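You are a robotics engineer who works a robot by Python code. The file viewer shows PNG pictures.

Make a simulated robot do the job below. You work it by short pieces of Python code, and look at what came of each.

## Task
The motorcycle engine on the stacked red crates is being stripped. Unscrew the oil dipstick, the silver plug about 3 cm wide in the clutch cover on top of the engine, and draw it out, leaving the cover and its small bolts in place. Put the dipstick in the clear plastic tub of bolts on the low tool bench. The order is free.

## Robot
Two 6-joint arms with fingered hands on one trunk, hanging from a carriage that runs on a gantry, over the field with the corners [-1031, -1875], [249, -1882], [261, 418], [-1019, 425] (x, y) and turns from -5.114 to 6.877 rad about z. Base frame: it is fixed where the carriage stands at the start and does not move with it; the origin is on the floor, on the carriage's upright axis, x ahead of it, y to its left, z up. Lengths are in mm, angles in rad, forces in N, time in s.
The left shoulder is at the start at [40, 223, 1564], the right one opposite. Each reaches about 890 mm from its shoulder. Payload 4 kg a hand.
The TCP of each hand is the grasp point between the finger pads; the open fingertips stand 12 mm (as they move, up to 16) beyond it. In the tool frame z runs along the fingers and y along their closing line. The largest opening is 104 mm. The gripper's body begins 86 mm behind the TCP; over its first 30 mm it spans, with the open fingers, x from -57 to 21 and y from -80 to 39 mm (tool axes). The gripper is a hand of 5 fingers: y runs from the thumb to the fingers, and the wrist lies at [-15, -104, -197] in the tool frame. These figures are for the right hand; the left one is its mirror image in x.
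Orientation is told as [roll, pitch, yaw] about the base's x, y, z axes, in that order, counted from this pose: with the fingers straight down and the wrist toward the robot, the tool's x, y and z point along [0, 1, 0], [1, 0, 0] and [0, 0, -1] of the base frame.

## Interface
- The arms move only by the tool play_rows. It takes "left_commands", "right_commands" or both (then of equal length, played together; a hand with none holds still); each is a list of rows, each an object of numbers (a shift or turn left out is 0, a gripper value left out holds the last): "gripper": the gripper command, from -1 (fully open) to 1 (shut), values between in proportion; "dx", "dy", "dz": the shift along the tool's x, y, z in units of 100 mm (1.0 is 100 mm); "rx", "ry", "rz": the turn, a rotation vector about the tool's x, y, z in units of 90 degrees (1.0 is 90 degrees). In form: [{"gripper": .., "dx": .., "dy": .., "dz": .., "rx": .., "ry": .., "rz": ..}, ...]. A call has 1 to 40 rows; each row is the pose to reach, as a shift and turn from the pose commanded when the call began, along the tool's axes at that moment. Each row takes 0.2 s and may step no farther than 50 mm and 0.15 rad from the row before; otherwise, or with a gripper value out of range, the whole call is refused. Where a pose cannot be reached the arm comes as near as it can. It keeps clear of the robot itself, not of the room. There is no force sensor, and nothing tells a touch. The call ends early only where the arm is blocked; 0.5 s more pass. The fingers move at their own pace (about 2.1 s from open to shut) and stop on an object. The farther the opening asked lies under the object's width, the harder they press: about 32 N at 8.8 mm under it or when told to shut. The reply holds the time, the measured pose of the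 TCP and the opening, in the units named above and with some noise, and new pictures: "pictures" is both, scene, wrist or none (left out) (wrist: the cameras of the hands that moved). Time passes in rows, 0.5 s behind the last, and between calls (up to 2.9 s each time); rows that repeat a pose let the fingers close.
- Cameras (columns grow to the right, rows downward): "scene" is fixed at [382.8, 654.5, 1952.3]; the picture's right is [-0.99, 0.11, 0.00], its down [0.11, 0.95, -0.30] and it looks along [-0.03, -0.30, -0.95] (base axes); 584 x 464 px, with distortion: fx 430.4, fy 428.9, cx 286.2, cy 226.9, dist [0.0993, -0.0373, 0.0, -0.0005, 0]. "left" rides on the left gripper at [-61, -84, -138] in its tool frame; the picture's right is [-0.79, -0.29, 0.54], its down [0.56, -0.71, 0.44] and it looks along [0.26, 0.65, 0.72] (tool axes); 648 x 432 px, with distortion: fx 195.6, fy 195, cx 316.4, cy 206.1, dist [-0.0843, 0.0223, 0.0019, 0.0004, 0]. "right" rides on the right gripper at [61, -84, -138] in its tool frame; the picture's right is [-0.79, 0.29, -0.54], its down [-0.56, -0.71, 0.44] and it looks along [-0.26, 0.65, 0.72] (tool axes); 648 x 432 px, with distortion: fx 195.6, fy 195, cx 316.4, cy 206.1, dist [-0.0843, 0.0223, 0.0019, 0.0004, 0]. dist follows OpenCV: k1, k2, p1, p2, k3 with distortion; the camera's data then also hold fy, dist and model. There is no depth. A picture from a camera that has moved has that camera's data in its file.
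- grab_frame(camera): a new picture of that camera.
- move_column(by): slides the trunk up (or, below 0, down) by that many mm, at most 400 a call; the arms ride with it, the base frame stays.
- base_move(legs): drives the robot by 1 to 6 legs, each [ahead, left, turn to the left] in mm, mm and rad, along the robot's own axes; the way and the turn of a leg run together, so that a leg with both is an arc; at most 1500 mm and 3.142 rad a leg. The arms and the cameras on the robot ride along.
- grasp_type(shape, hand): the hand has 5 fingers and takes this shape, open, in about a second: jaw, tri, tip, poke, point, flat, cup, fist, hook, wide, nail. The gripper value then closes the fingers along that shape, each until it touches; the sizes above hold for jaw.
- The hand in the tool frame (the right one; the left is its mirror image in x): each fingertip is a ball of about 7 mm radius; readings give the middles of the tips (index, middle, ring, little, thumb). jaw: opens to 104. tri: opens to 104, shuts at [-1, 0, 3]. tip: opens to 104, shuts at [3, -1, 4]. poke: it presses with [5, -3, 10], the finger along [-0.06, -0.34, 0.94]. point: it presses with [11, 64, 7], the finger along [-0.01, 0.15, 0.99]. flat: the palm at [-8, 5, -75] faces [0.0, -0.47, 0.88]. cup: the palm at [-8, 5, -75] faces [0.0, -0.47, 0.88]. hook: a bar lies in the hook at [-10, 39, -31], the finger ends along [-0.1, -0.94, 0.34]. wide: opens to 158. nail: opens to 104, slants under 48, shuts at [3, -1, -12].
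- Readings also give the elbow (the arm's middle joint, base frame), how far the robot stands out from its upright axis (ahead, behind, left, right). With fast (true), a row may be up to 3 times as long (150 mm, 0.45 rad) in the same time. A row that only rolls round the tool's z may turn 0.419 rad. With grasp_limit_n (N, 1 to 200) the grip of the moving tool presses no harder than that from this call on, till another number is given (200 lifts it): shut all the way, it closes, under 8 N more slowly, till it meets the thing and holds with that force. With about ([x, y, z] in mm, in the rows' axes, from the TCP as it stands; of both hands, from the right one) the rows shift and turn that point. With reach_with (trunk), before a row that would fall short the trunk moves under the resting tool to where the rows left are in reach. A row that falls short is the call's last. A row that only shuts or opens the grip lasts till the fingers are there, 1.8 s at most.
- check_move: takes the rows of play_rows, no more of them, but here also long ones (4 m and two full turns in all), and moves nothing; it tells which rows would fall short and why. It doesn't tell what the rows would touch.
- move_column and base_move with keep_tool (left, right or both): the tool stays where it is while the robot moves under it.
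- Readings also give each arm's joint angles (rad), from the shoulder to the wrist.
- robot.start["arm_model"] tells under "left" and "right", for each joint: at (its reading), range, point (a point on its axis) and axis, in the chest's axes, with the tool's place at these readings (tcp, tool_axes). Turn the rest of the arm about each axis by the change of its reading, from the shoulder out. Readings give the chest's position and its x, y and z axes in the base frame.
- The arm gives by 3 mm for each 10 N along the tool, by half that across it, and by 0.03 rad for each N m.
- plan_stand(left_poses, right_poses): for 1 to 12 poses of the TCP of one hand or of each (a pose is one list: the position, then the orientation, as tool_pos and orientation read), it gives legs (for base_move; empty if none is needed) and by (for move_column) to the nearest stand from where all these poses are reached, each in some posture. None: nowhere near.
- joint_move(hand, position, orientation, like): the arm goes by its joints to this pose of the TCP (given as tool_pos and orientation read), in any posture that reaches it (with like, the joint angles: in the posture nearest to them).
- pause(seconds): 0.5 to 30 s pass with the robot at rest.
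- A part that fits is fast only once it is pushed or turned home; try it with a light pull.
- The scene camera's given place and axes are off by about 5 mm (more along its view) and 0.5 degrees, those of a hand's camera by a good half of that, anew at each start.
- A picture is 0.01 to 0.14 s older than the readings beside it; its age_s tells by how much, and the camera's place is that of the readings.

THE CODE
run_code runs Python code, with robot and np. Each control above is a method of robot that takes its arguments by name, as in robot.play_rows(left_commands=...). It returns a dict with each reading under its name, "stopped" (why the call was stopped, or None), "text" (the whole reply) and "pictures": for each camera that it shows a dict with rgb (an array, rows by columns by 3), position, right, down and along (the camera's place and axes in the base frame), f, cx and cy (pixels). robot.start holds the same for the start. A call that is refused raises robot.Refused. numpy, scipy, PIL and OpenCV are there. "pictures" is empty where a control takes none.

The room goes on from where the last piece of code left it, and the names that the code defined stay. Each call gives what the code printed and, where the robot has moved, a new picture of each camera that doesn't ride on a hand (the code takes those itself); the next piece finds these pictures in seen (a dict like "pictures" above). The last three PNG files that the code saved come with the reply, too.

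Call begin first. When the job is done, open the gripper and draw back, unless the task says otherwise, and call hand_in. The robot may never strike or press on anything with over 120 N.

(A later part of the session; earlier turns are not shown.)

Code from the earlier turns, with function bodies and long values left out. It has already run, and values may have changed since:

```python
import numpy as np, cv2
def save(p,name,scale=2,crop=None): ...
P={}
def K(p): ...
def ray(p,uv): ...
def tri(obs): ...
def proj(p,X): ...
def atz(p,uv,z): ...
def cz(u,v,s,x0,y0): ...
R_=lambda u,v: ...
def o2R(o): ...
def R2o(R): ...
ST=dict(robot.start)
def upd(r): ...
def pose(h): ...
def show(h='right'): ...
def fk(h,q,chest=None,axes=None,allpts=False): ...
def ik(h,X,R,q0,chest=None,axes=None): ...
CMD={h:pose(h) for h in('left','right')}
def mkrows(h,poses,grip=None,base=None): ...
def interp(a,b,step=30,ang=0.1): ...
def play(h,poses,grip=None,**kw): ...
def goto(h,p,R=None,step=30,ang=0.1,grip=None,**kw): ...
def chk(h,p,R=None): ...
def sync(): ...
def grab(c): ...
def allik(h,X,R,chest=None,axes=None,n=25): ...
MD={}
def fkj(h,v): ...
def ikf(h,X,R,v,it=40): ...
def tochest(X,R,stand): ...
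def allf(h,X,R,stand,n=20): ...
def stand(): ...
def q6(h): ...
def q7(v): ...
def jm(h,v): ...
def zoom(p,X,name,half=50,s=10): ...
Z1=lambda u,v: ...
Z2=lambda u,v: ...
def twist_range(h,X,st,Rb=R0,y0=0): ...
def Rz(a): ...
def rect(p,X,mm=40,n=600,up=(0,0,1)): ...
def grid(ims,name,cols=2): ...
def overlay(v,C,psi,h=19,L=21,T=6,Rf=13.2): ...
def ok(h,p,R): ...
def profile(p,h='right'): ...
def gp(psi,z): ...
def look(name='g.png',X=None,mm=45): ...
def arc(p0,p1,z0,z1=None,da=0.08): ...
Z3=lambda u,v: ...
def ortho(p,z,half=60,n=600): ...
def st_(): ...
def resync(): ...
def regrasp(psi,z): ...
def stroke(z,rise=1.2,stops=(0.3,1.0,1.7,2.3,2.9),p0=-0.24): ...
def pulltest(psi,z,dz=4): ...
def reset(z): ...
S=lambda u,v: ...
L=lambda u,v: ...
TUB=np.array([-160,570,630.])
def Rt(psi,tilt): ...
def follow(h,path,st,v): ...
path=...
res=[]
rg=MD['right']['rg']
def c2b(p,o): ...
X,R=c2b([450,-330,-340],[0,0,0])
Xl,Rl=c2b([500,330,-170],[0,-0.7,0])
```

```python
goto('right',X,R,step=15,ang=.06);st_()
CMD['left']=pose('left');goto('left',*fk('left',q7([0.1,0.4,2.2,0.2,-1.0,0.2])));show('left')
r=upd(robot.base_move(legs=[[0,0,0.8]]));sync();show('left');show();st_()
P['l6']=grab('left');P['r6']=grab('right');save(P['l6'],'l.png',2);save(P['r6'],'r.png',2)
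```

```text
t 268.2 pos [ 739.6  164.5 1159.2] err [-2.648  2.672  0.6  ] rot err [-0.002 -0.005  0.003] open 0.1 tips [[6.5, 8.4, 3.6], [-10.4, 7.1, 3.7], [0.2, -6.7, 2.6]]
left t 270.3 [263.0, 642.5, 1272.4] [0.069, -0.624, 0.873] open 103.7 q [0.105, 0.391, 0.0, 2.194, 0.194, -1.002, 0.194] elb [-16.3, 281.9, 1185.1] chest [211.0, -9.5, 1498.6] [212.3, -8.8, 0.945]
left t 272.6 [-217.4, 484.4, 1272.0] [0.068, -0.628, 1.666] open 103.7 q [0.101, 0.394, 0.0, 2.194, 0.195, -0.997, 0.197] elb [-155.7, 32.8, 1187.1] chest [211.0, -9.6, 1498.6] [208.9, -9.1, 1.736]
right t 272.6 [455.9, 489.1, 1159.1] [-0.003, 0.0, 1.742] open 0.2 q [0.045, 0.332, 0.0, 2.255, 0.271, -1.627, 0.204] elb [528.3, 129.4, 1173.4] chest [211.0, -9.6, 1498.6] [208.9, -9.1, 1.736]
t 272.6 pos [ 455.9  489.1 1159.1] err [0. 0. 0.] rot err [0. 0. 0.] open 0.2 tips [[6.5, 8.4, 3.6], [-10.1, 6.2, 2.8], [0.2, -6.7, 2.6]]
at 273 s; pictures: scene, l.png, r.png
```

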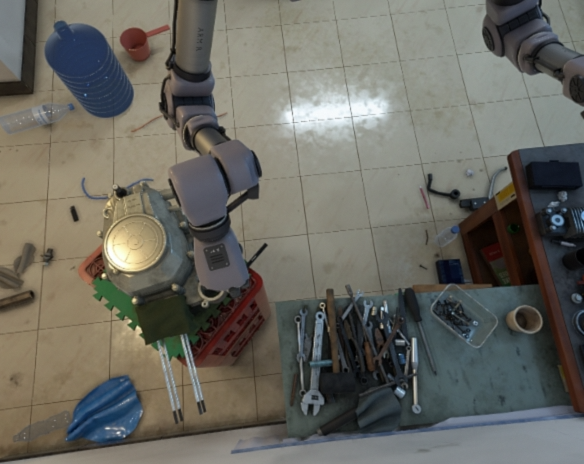

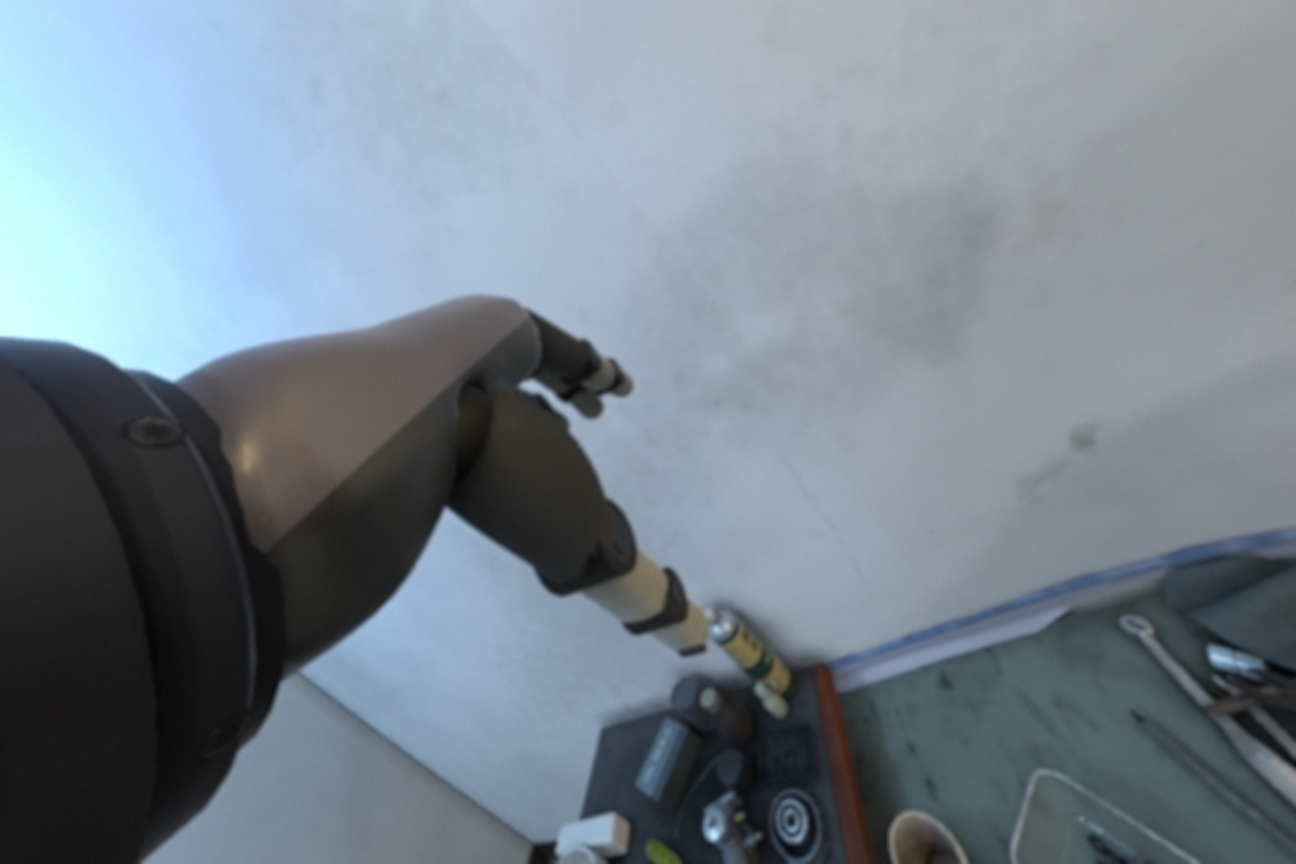

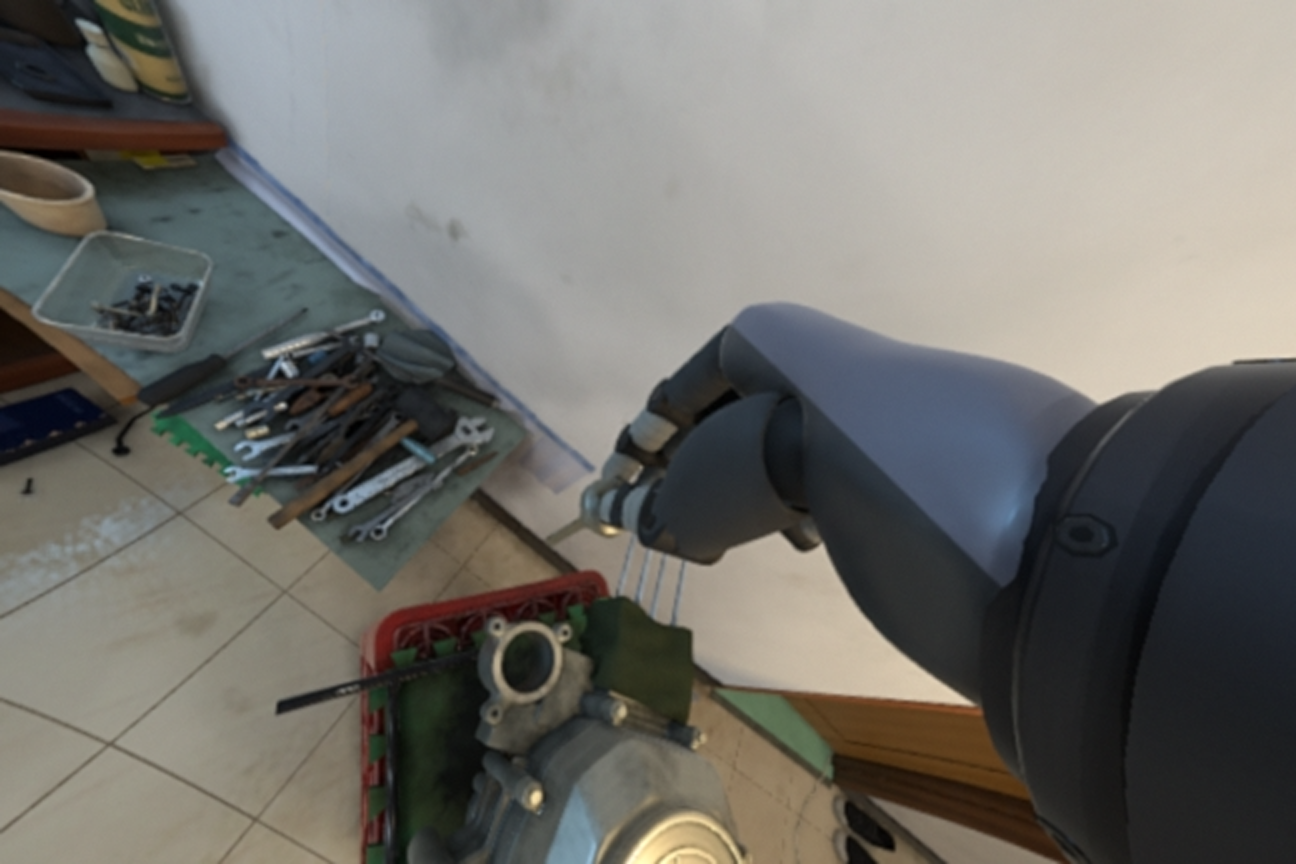

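```python
x,y,hd=ST['robot x, y, heading']
d=Rz(2.45).T@np.array([-100-x,140-y,0])
r=upd(robot.base_move(legs=[[0,0,2.45-hd],[float(d[0]),float(d[1]),0]]));sync();show('left');show();st_()
P['r7']=grab('right');save(P['r7'],'r.png',2)
```

```text
left t 277.0 [-747.8, 234.3, 1270.2] [0.069, -0.625, 2.38] open 103.7 q [0.103, 0.393, 0.0, 2.194, 0.194, -0.998, 0.195] elb [-404.5, -70.0, 1185.1] chest [-99.6, 138.5, 1497.8] [-97.4, 138.6, 2.447]
right t 277.0 [-238.1, 677.5, 1159.2] [-0.004, 0.002, 2.454] open 0.2 q [0.044, 0.335, 0.0, 2.257, 0.274, -1.625, 0.206] elb [51.8, 452.0, 1176.1] chest [-99.6, 138.5, 1497.8] [-97.4, 138.6, 2.447]
t 277.0 pos [-238.1  677.5 1159.2] err [0. 0. 0.] rot err [0. 0. 0.] open 0.2 tips [[6.5, 8.4, 3.6], [-10.1, 6.2, 2.8], [0.2, -6.7, 2.6]]
at 277 s; pictures: scene, r.png
```

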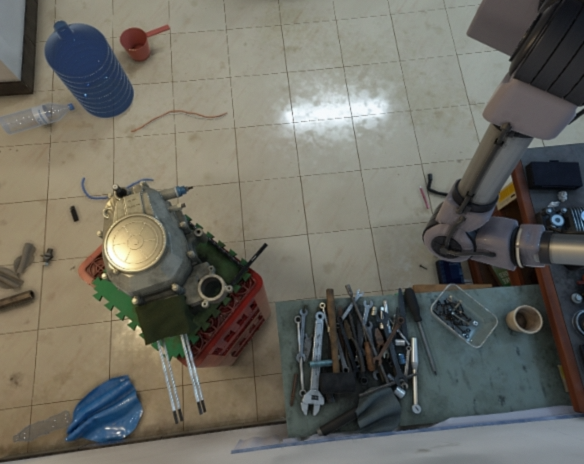

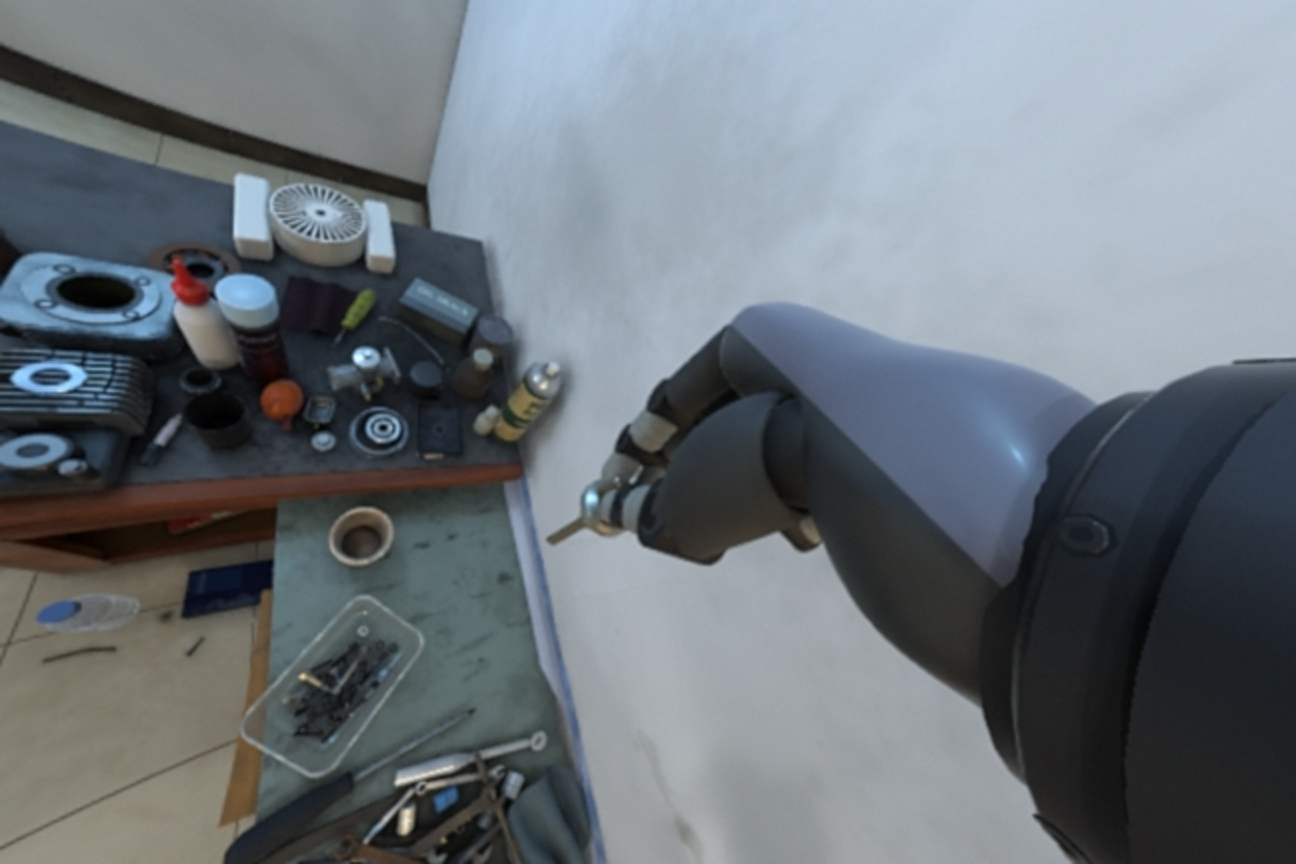

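```python
R2=lambda k,u,v:(P[k],cz(u,v,2,0,0))
cs=[]
for a,b,c in(((315,203),(34,313),(243,733)),((584,430),(95,233),(365,597)),((463,584),(211,260),(423,637)),((188,355),(180,349),(315,776))):
    X,e=tri([S(*a),R2('r6',*b),R2('r7',*c)]);cs.append(X);print(X,e)
cs=np.array(cs);print(cs.mean(0),np.linalg.norm(cs-np.roll(cs,1,0),axis=1))
r=upd(robot.move_column(by=-140));sync();show();show('left')
print(ok('right',[-165,580,850],Rt(2.36,0))[1][:100])
goto('right',[-165,580,850],Rt(2.36,0),step=15);st_()
P['r8']=grab('right');save(P['r8'],'r.png',2)
```

```text
[-150.534  471.926  618.884] [1.4, 2.9, 2.8]
[-262.849  592.295  601.542] [3.9, 6.6, 3.0]
[-187.249  663.371  593.617] [0.6, 0.5, 0.1]
[-75.297 536.321 583.66 ] [7.8, 5.4, 3.9]
[-168.982  565.978  599.426] [105.11  165.542 104.067 169.629]
right t 279.3 [-239.6, 677.3, 1018.5] [-0.004, 0.0, 2.454] open 0.2 q [0.042, 0.333, 0.0, 2.255, 0.272, -1.623, 0.206] elb [51.5, 453.7, 1035.7] chest [-99.9, 140.6, 1358.6] [-97.8, 138.8, 2.447]
left t 279.3 [-747.9, 234.4, 1132.6] [0.069, -0.625, 2.38] open 103.7 q [0.101, 0.393, 0.0, 2.194, 0.194, -0.997, 0.197] elb [-402.6, -70.9, 1044.6] chest [-99.9, 140.6, 1358.6] [-97.8, 138.8, 2.447]
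every row is in reach
right fingertips at the last pose, as now bent (base frame): [[-174.0, 582.0, 
t 282.5 pos [-164.1  580.5  849. ] err [ 0.9  0.5 -1. ] rot err [ 0.001 -0.001 -0.003] open 0.3 tips [[6.5, 8.4, 3.6], [-10.1, 6.2, 2.8], [0.9, -6.4, 3.6]]
at 282 s; pictures: scene, r.png
```

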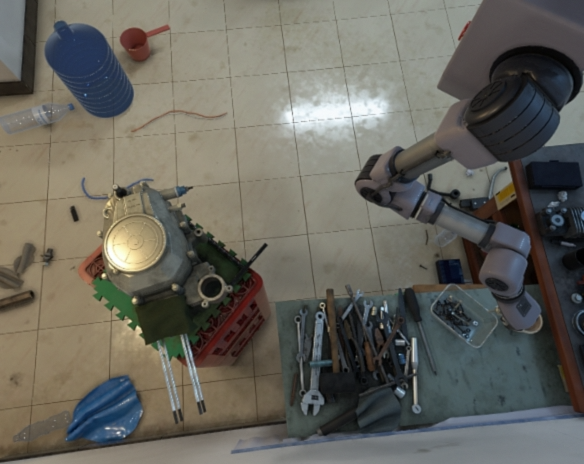

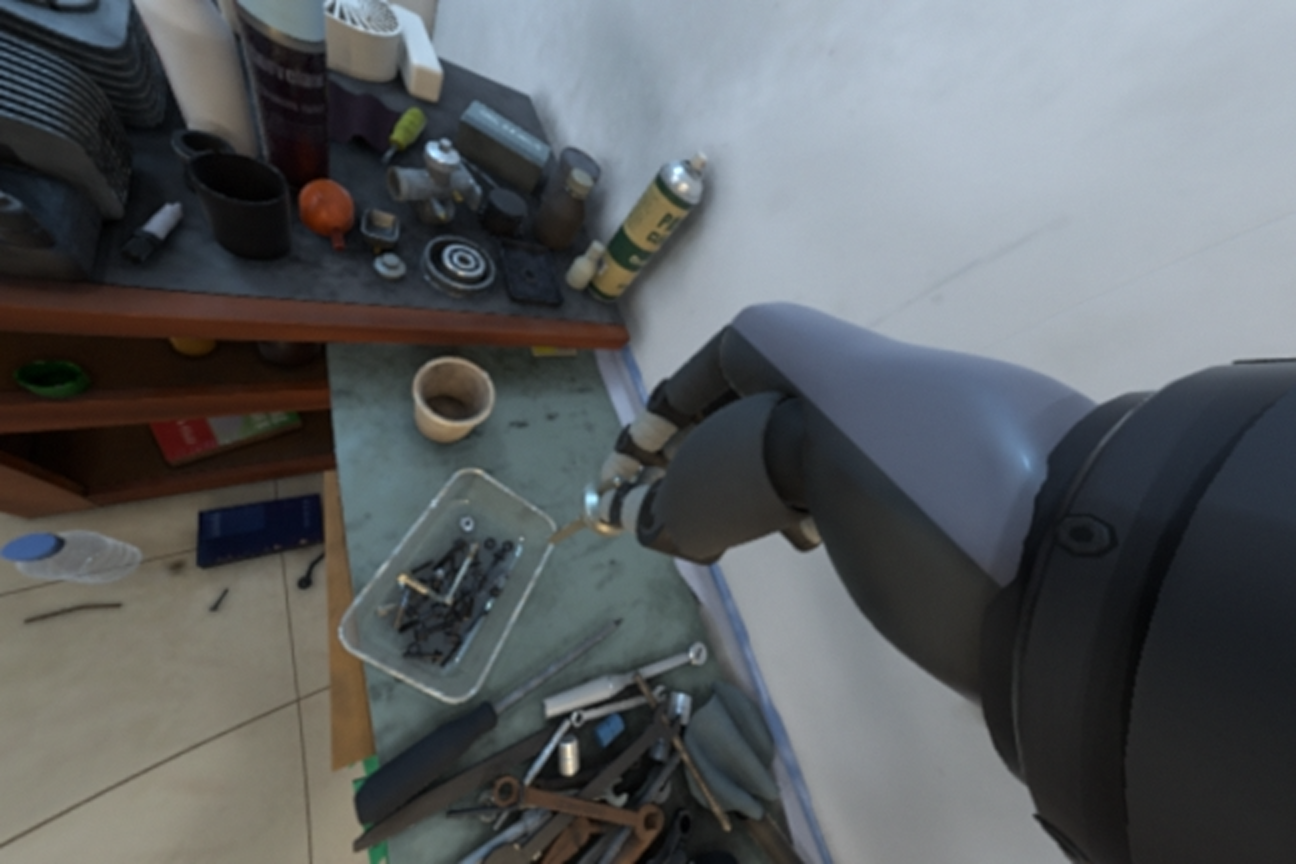

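```python
goto('right',[-110,640,760],Rt(2.36,0),step=15);P['r9']=grab('right')
goto('right',[-200,540,760],Rt(2.36,0),step=15);P['r10']=grab('right');st_()
TC=np.array([-168,568.]);PS=2.36
def orth2(p,z,half=110,n=660):
    u,v=np.meshgrid(np.arange(n),np.arange(n));a=(n/2-v.ravel())*2*half/n;b=(n/2-u.ravel())*2*half/n
    pts=np.stack([TC[0]+a*np.cos(PS)-b*np.sin(PS),TC[1]+a*np.sin(PS)+b*np.cos(PS),np.full(n*n,z)],1)
    m=proj(p,pts).reshape(n,n,2).astype('f4');return cv2.remap(np.ascontiguousarray(p['rgb']),m[...,0],m[...,1],cv2.INTER_CUBIC)
grid([orth2(P[k],z) for z in(610,560) for k in('r8','r9','r10')],'g.png',3)
```

```text
t 286.9 pos [-199.4  540.9  762.2] err [0.6 0.9 2.2] rot err [ 0.003 -0.003 -0.003] open 0.4 tips [[6.5, 8.4, 3.6], [-10.1, 6.2, 2.8], [-0.4, -7.2, 1.9]]
at 287 s; pictures: scene, g.png
```

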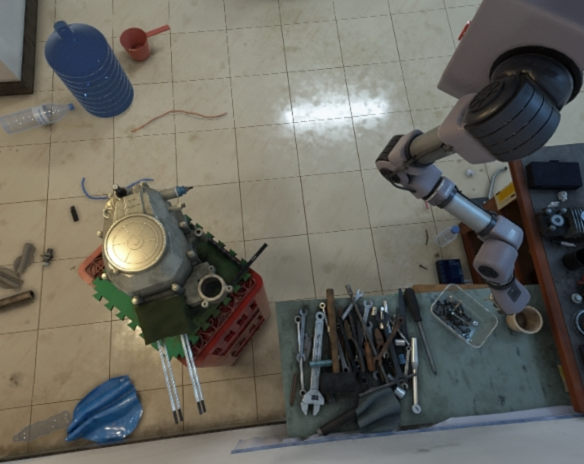

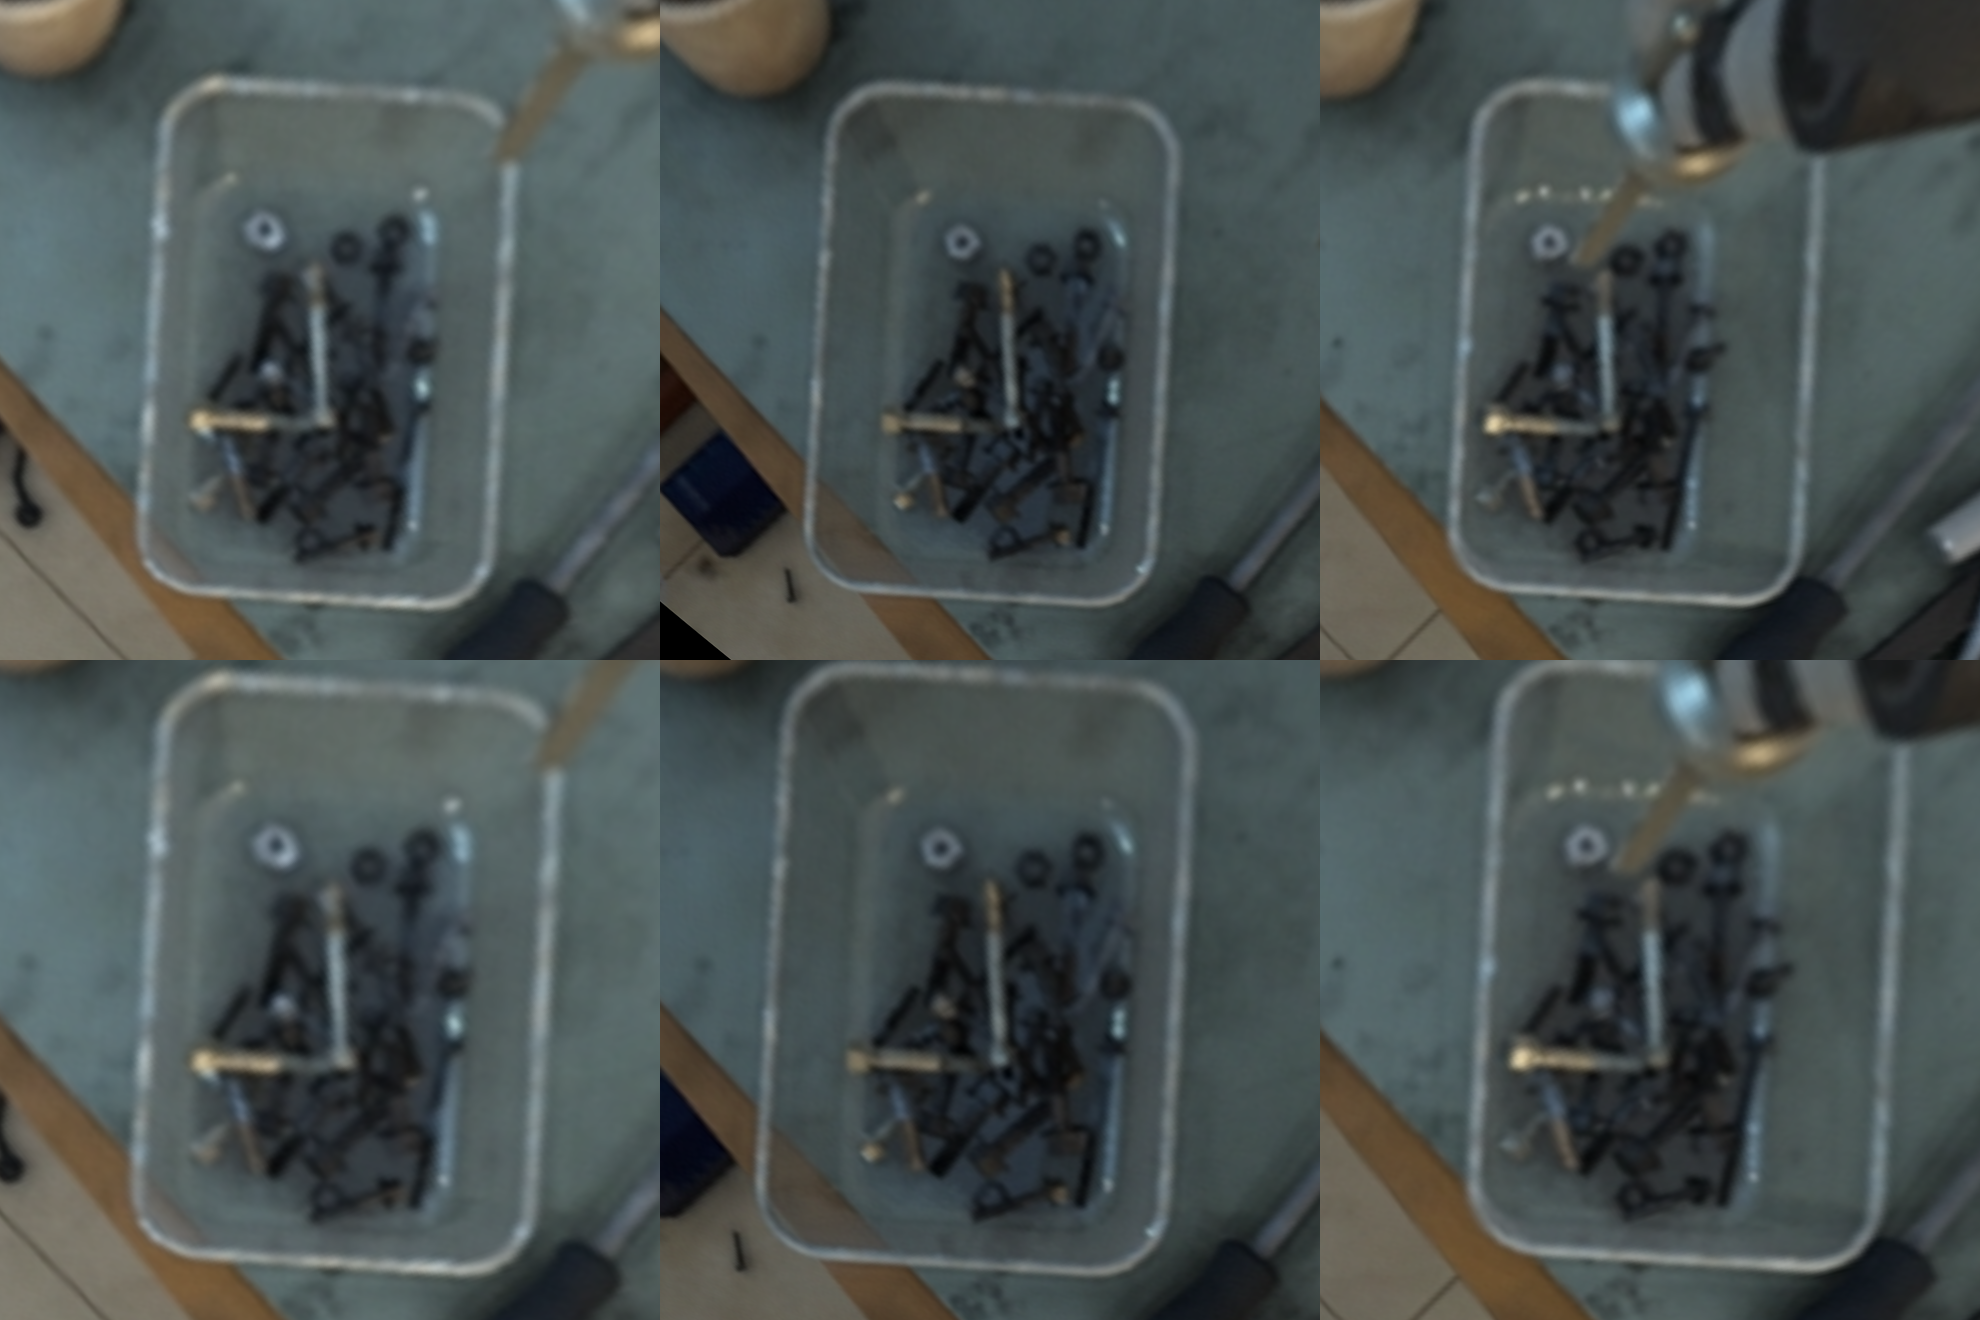

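```python
PS=2.315;e_=np.array([np.cos(PS),np.sin(PS),0]);n_=np.array([-e_[1],e_[0],0]);T0=np.array([-167.,567,0])
def tp(a,b,z): return T0+a*e_+b*n_+[0,0,z]
RT=Rt(PS,.75)
path=interp(CMD['right'],(tp(7,8,720),RT),20,.08)+interp((tp(7,8,720),RT),(tp(7,8,600),RT),20)
print(robot.check_move(right_commands=mkrows('right',path))['text'])
```

```text
every row is in reach
right fingertips at the last pose, as now bent (base frame): [[-184.0, 565.0, 592.0], [-172.0, 575.0, 594.0], [-186.0, 616.0, 651.0], [-175.0, 627.0, 656.0], [-173.0, 562.0, 603.0]]
at 287 s; pictures: scene
```

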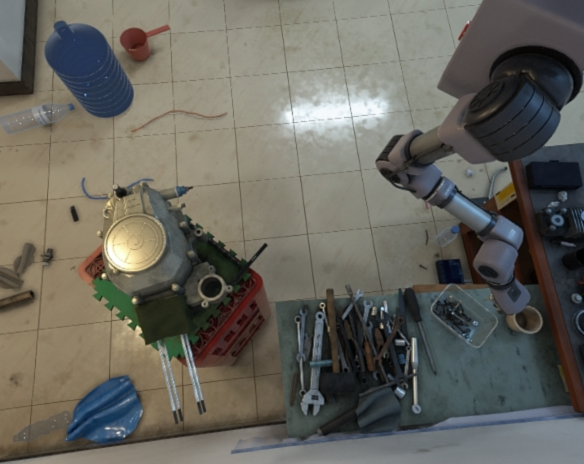

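```python
goto('right',tp(7,8,720),RT,step=15,ang=.06);st_()
resync();goto('right',tp(7,8,650),RT,step=8);st_()
def tublook():
    p=grab('right');X,R=pose('right');v=rect(p,tp(10,0,590),130,900,up=e_);im=v['rgb'].copy()
    cv2.polylines(im,[proj(v,np.array([tp(a,b,598) for a,b in((90,60),(90,-60),(-90,-60),(-90,60))])).round().astype(np.int32)],True,(255,0,0),1)
    save(im,'r.png',1);save(grab('scene'),'s.png',6,(400,240,570,370));return p
P['r11']=tublook()
```

```text
t 290.0 pos [-176.9  566.1  720.7] err [ 0.727 -0.63   0.7  ] rot err [-0.003  0.001  0.002] open 0.4 tips [[6.5, 8.4, 3.6], [-10.1, 6.2, 2.8], [-0.4, -7.2, 1.9]]
t 292.1 pos [-177.6  567.8  651.4] err [0.027 1.07  1.4  ] rot err [-0.002  0.002  0.   ] open 0.4 tips [[6.5, 8.4, 3.6], [-10.1, 6.2, 2.8], [-0.4, -7.2, 1.9]]
at 292 s; pictures: scene, r.png, s.png
```

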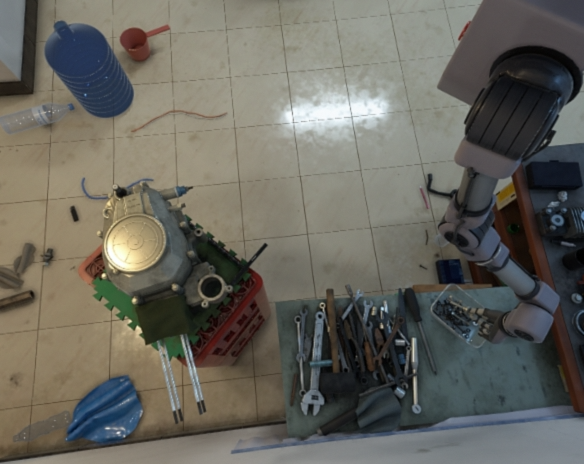

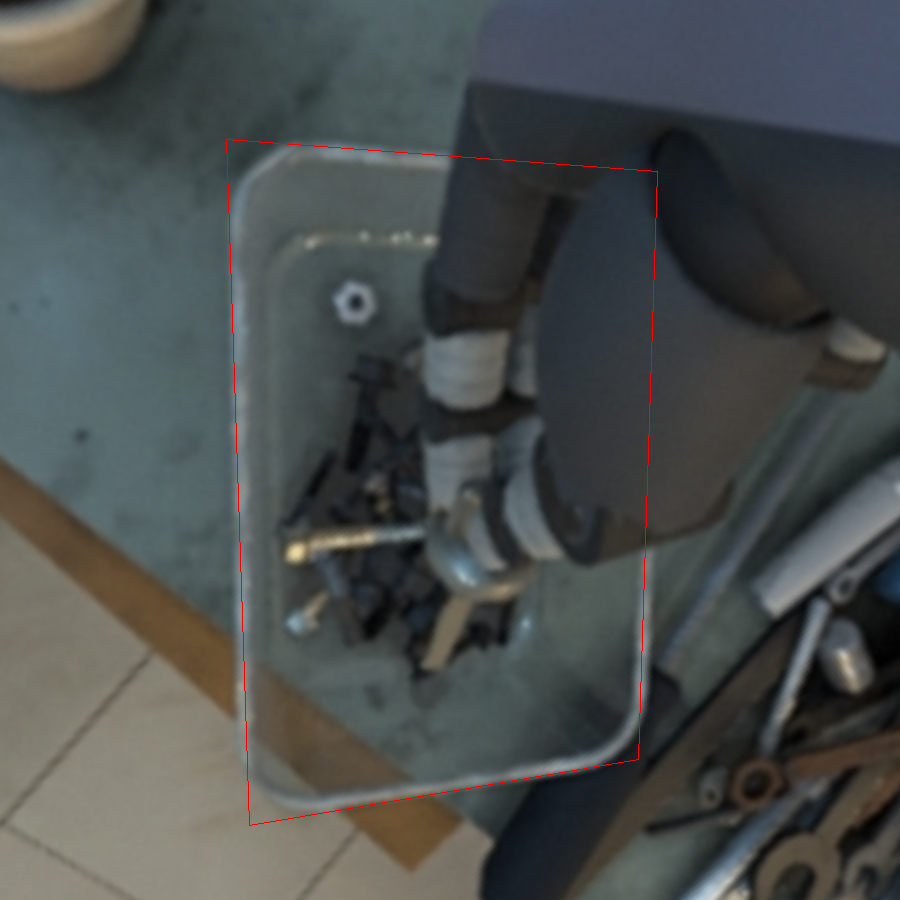

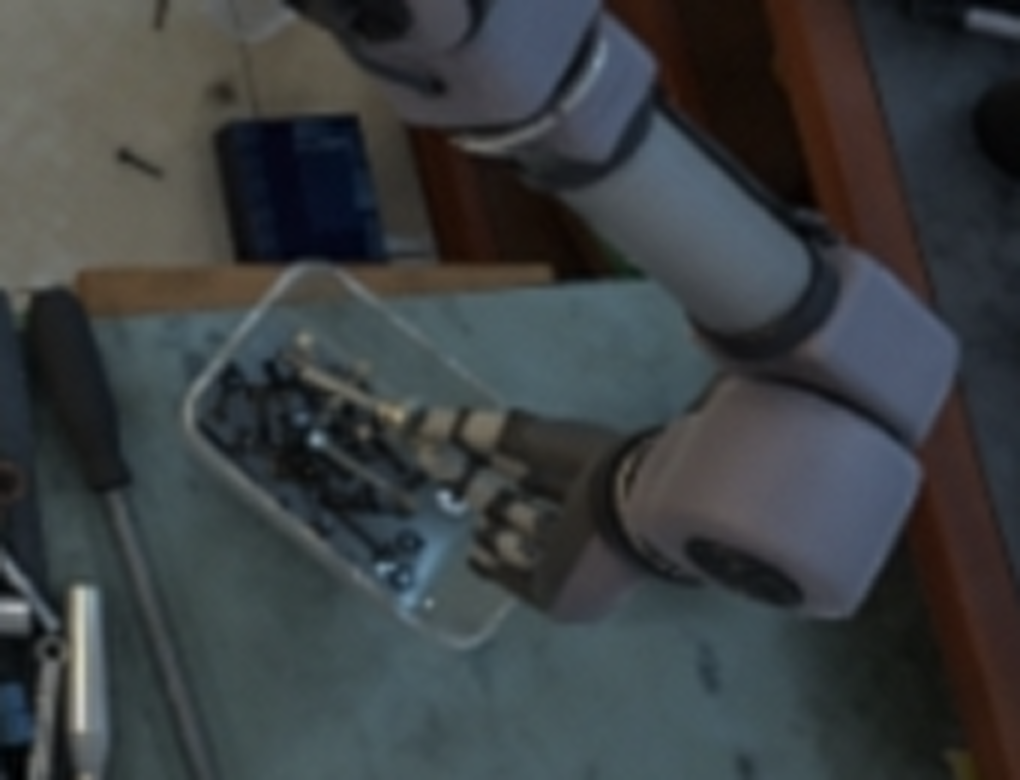

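```python
resync();goto('right',tp(2,8,620),RT,step=5);st_()
goto('right',tp(1,8,606),RT,step=3);st_()
P['r12']=tublook()
```

```text
t 294.0 pos [-174.7  562.1  617.7] err [-0.46  -0.952 -2.3  ] rot err [0.002 0.005 0.002] open 0.4 tips [[6.5, 8.4, 3.6], [-10.1, 6.2, 2.8], [-0.4, -7.2, 1.9]]
t 295.5 pos [-174.2  562.5  604.5] err [-0.638  0.183 -1.5  ] rot err [-0.     0.002  0.004] open 0.4 tips [[6.5, 8.4, 3.6], [-10.1, 6.2, 2.8], [-0.4, -7.2, 1.9]]
at 295 s; pictures: scene, r.png, s.png
```

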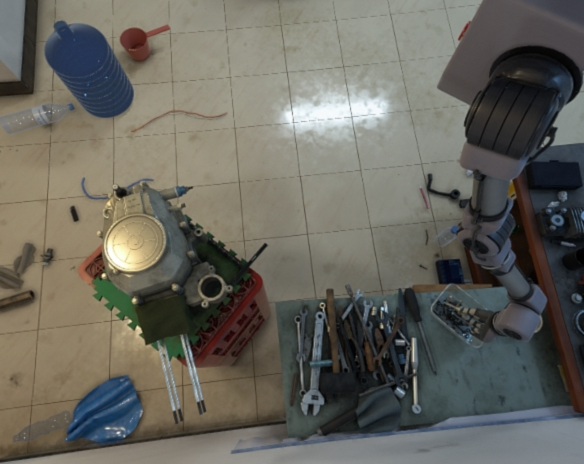

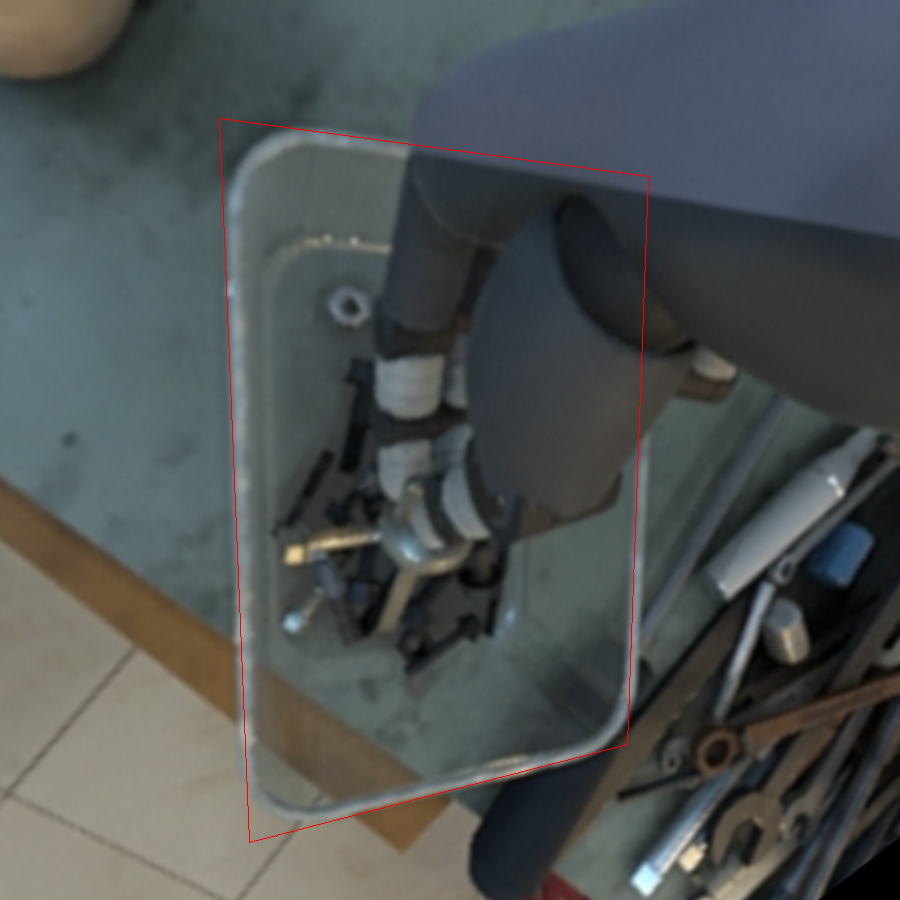

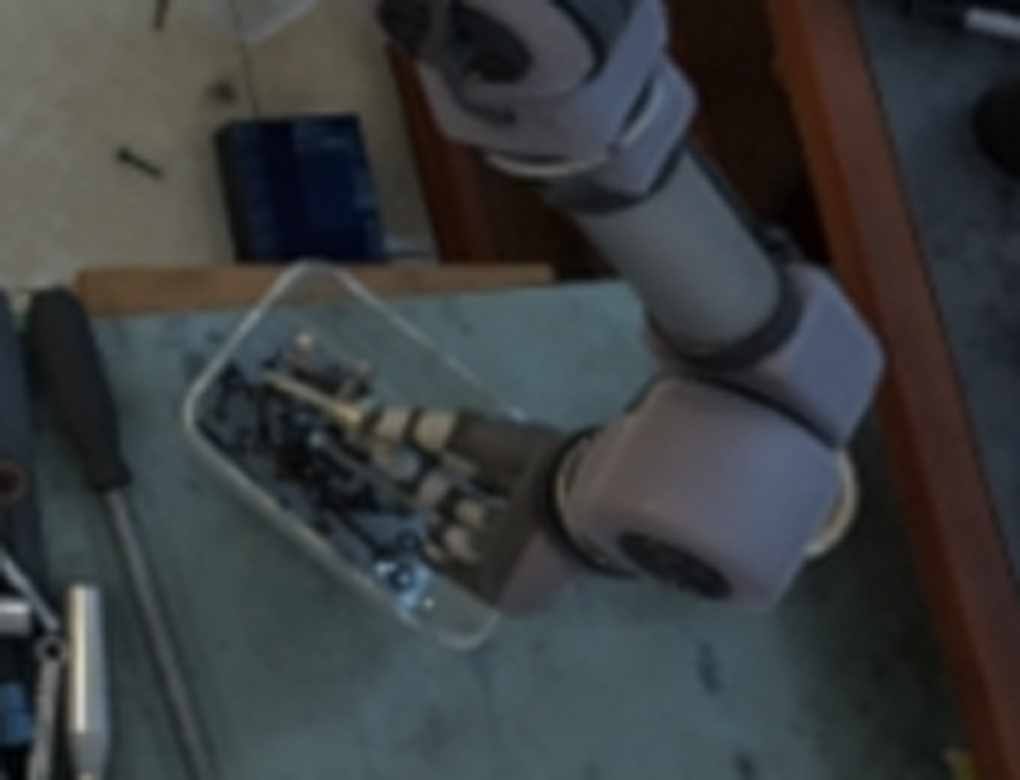

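```python
goto('right',tp(1,8,603),RT,step=2);st_()
play('right',[CMD['right']]*3,0.58);st_()
P['r13']=tublook()
```

```text
t 296.5 pos [-174.4  562.5  601.2] err [-0.838  0.183 -1.8  ] rot err [0.001 0.003 0.005] open 0.4 tips [[6.5, 8.4, 3.6], [-10.1, 6.2, 2.8], [-0.4, -7.2, 1.9]]
t 298.2 pos [-174.2  561.8  601.9] err [-0.638 -0.517 -1.1  ] rot err [0.001 0.003 0.005] open 23.0 tips [[7.7, 17.3, 4.3], [-9.9, 17.7, 3.6], [-0.2, -18.4, 2.3]]
at 298 s; pictures: scene, r.png, s.png
```

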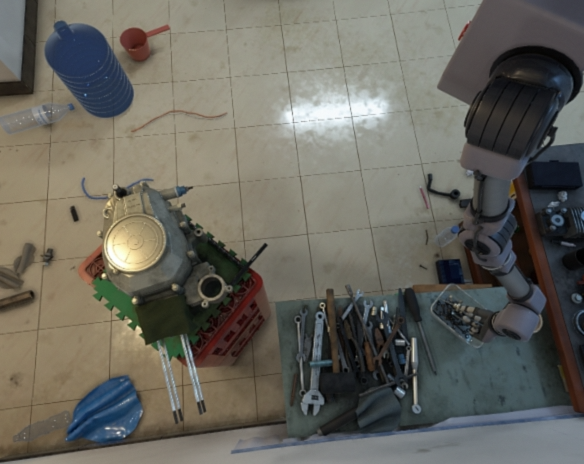

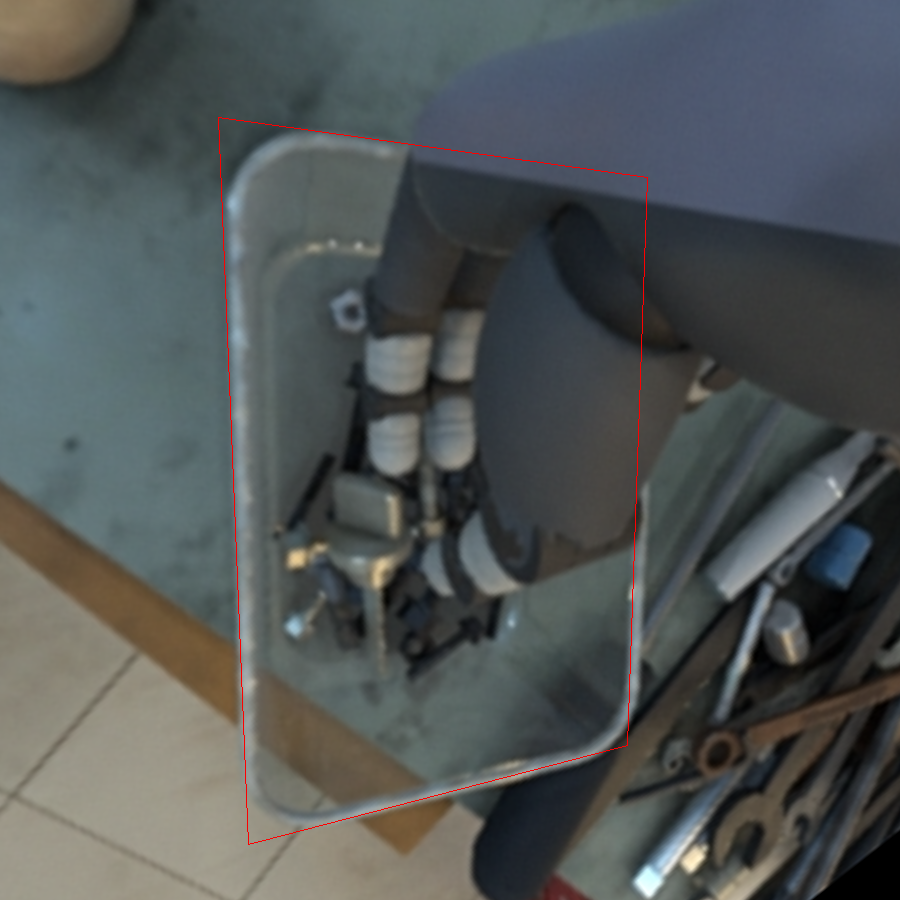

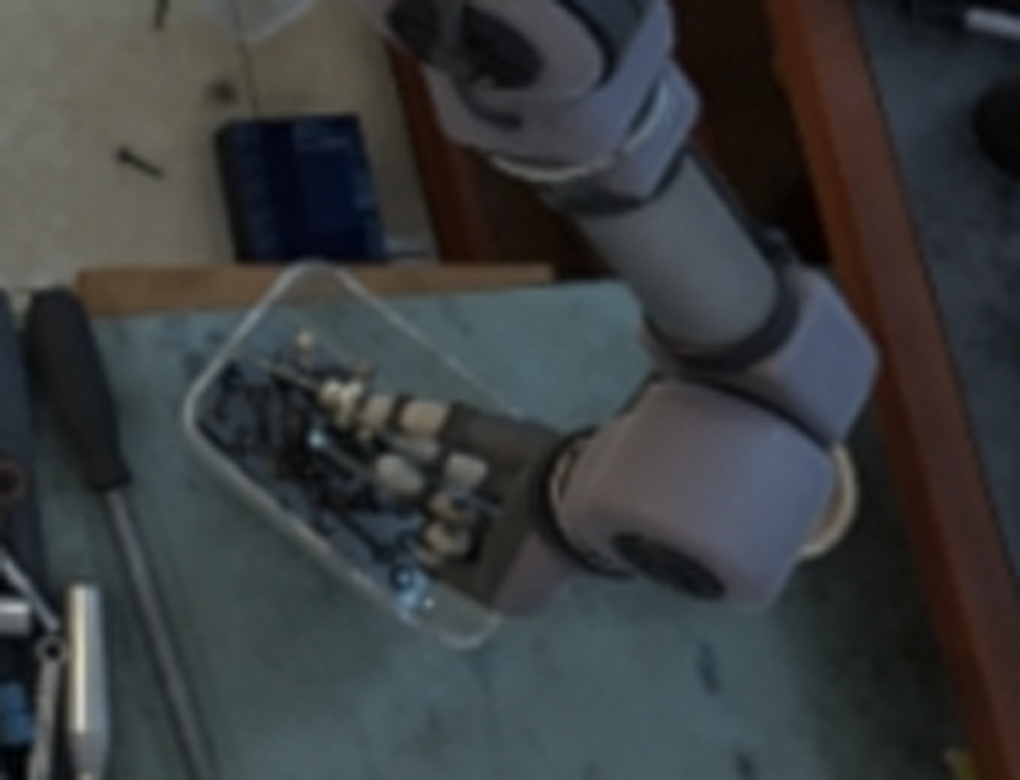

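```python
goto('right',tp(1,8,720),RT,step=10);st_()
P['r14']=grab('right')
goto('right',[-165,580,860],Rt(2.36,0),step=20,ang=.08)
play('right',[CMD['right']],-1.0);st_()
upd(robot.pause(seconds=2))
P['r15']=grab('right')
grid([rect(P['r14'],tp(0,0,570),110,700,up=e_),rect(P['r15'],tp(0,0,570),110,700,up=e_)],'g.png')
r=upd(robot.move_column(by=180));sync();show()
s=grab('scene');P['send']=s
cr=lambda p,b,k:cv2.resize(np.ascontiguousarray(p['rgb'][b[1]:b[3],b[0]:b[2]]),None,fx=k,fy=k,interpolation=cv2.INTER_CUBIC)
grid([cr(P['scene'],(70,160,280,380),4),cr(s,(70,160,280,380),4)],'h.png')
grid([cr(P['scene'],(270,270,560,440),3),cr(s,(270,270,560,440),3)],'s.png')
```

```text
t 301.0 pos [-173.5  561.8  717.5] err [ 0.062 -0.517 -2.5  ] rot err [0.003 0.004 0.005] open 23.0 tips [[7.7, 17.3, 4.3], [-9.9, 17.7, 3.6], [-0.2, -18.4, 2.3]]
t 309.2 pos [-165.   578.9  857.5] err [ 0.  -1.1 -2.5] rot err [ 0.001  0.001 -0.002] open 98.7 tips [[10.8, 54.0, 3.5], [-9.4, 59.2, 4.3], [-0.2, -60.2, 1.1]]
right t 314.0 [-166.6, 579.9, 1037.1] [0.0, -0.002, 2.358] open 98.7 q [-0.466, 0.087, 0.0, 2.169, -0.019, -1.061, 0.162] elb [130.0, 276.7, 1220.0] chest [-99.3, 139.1, 1539.3] [-97.8, 138.8, 2.447]
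at 314 s; pictures: scene, g.png, h.png, s.png
```

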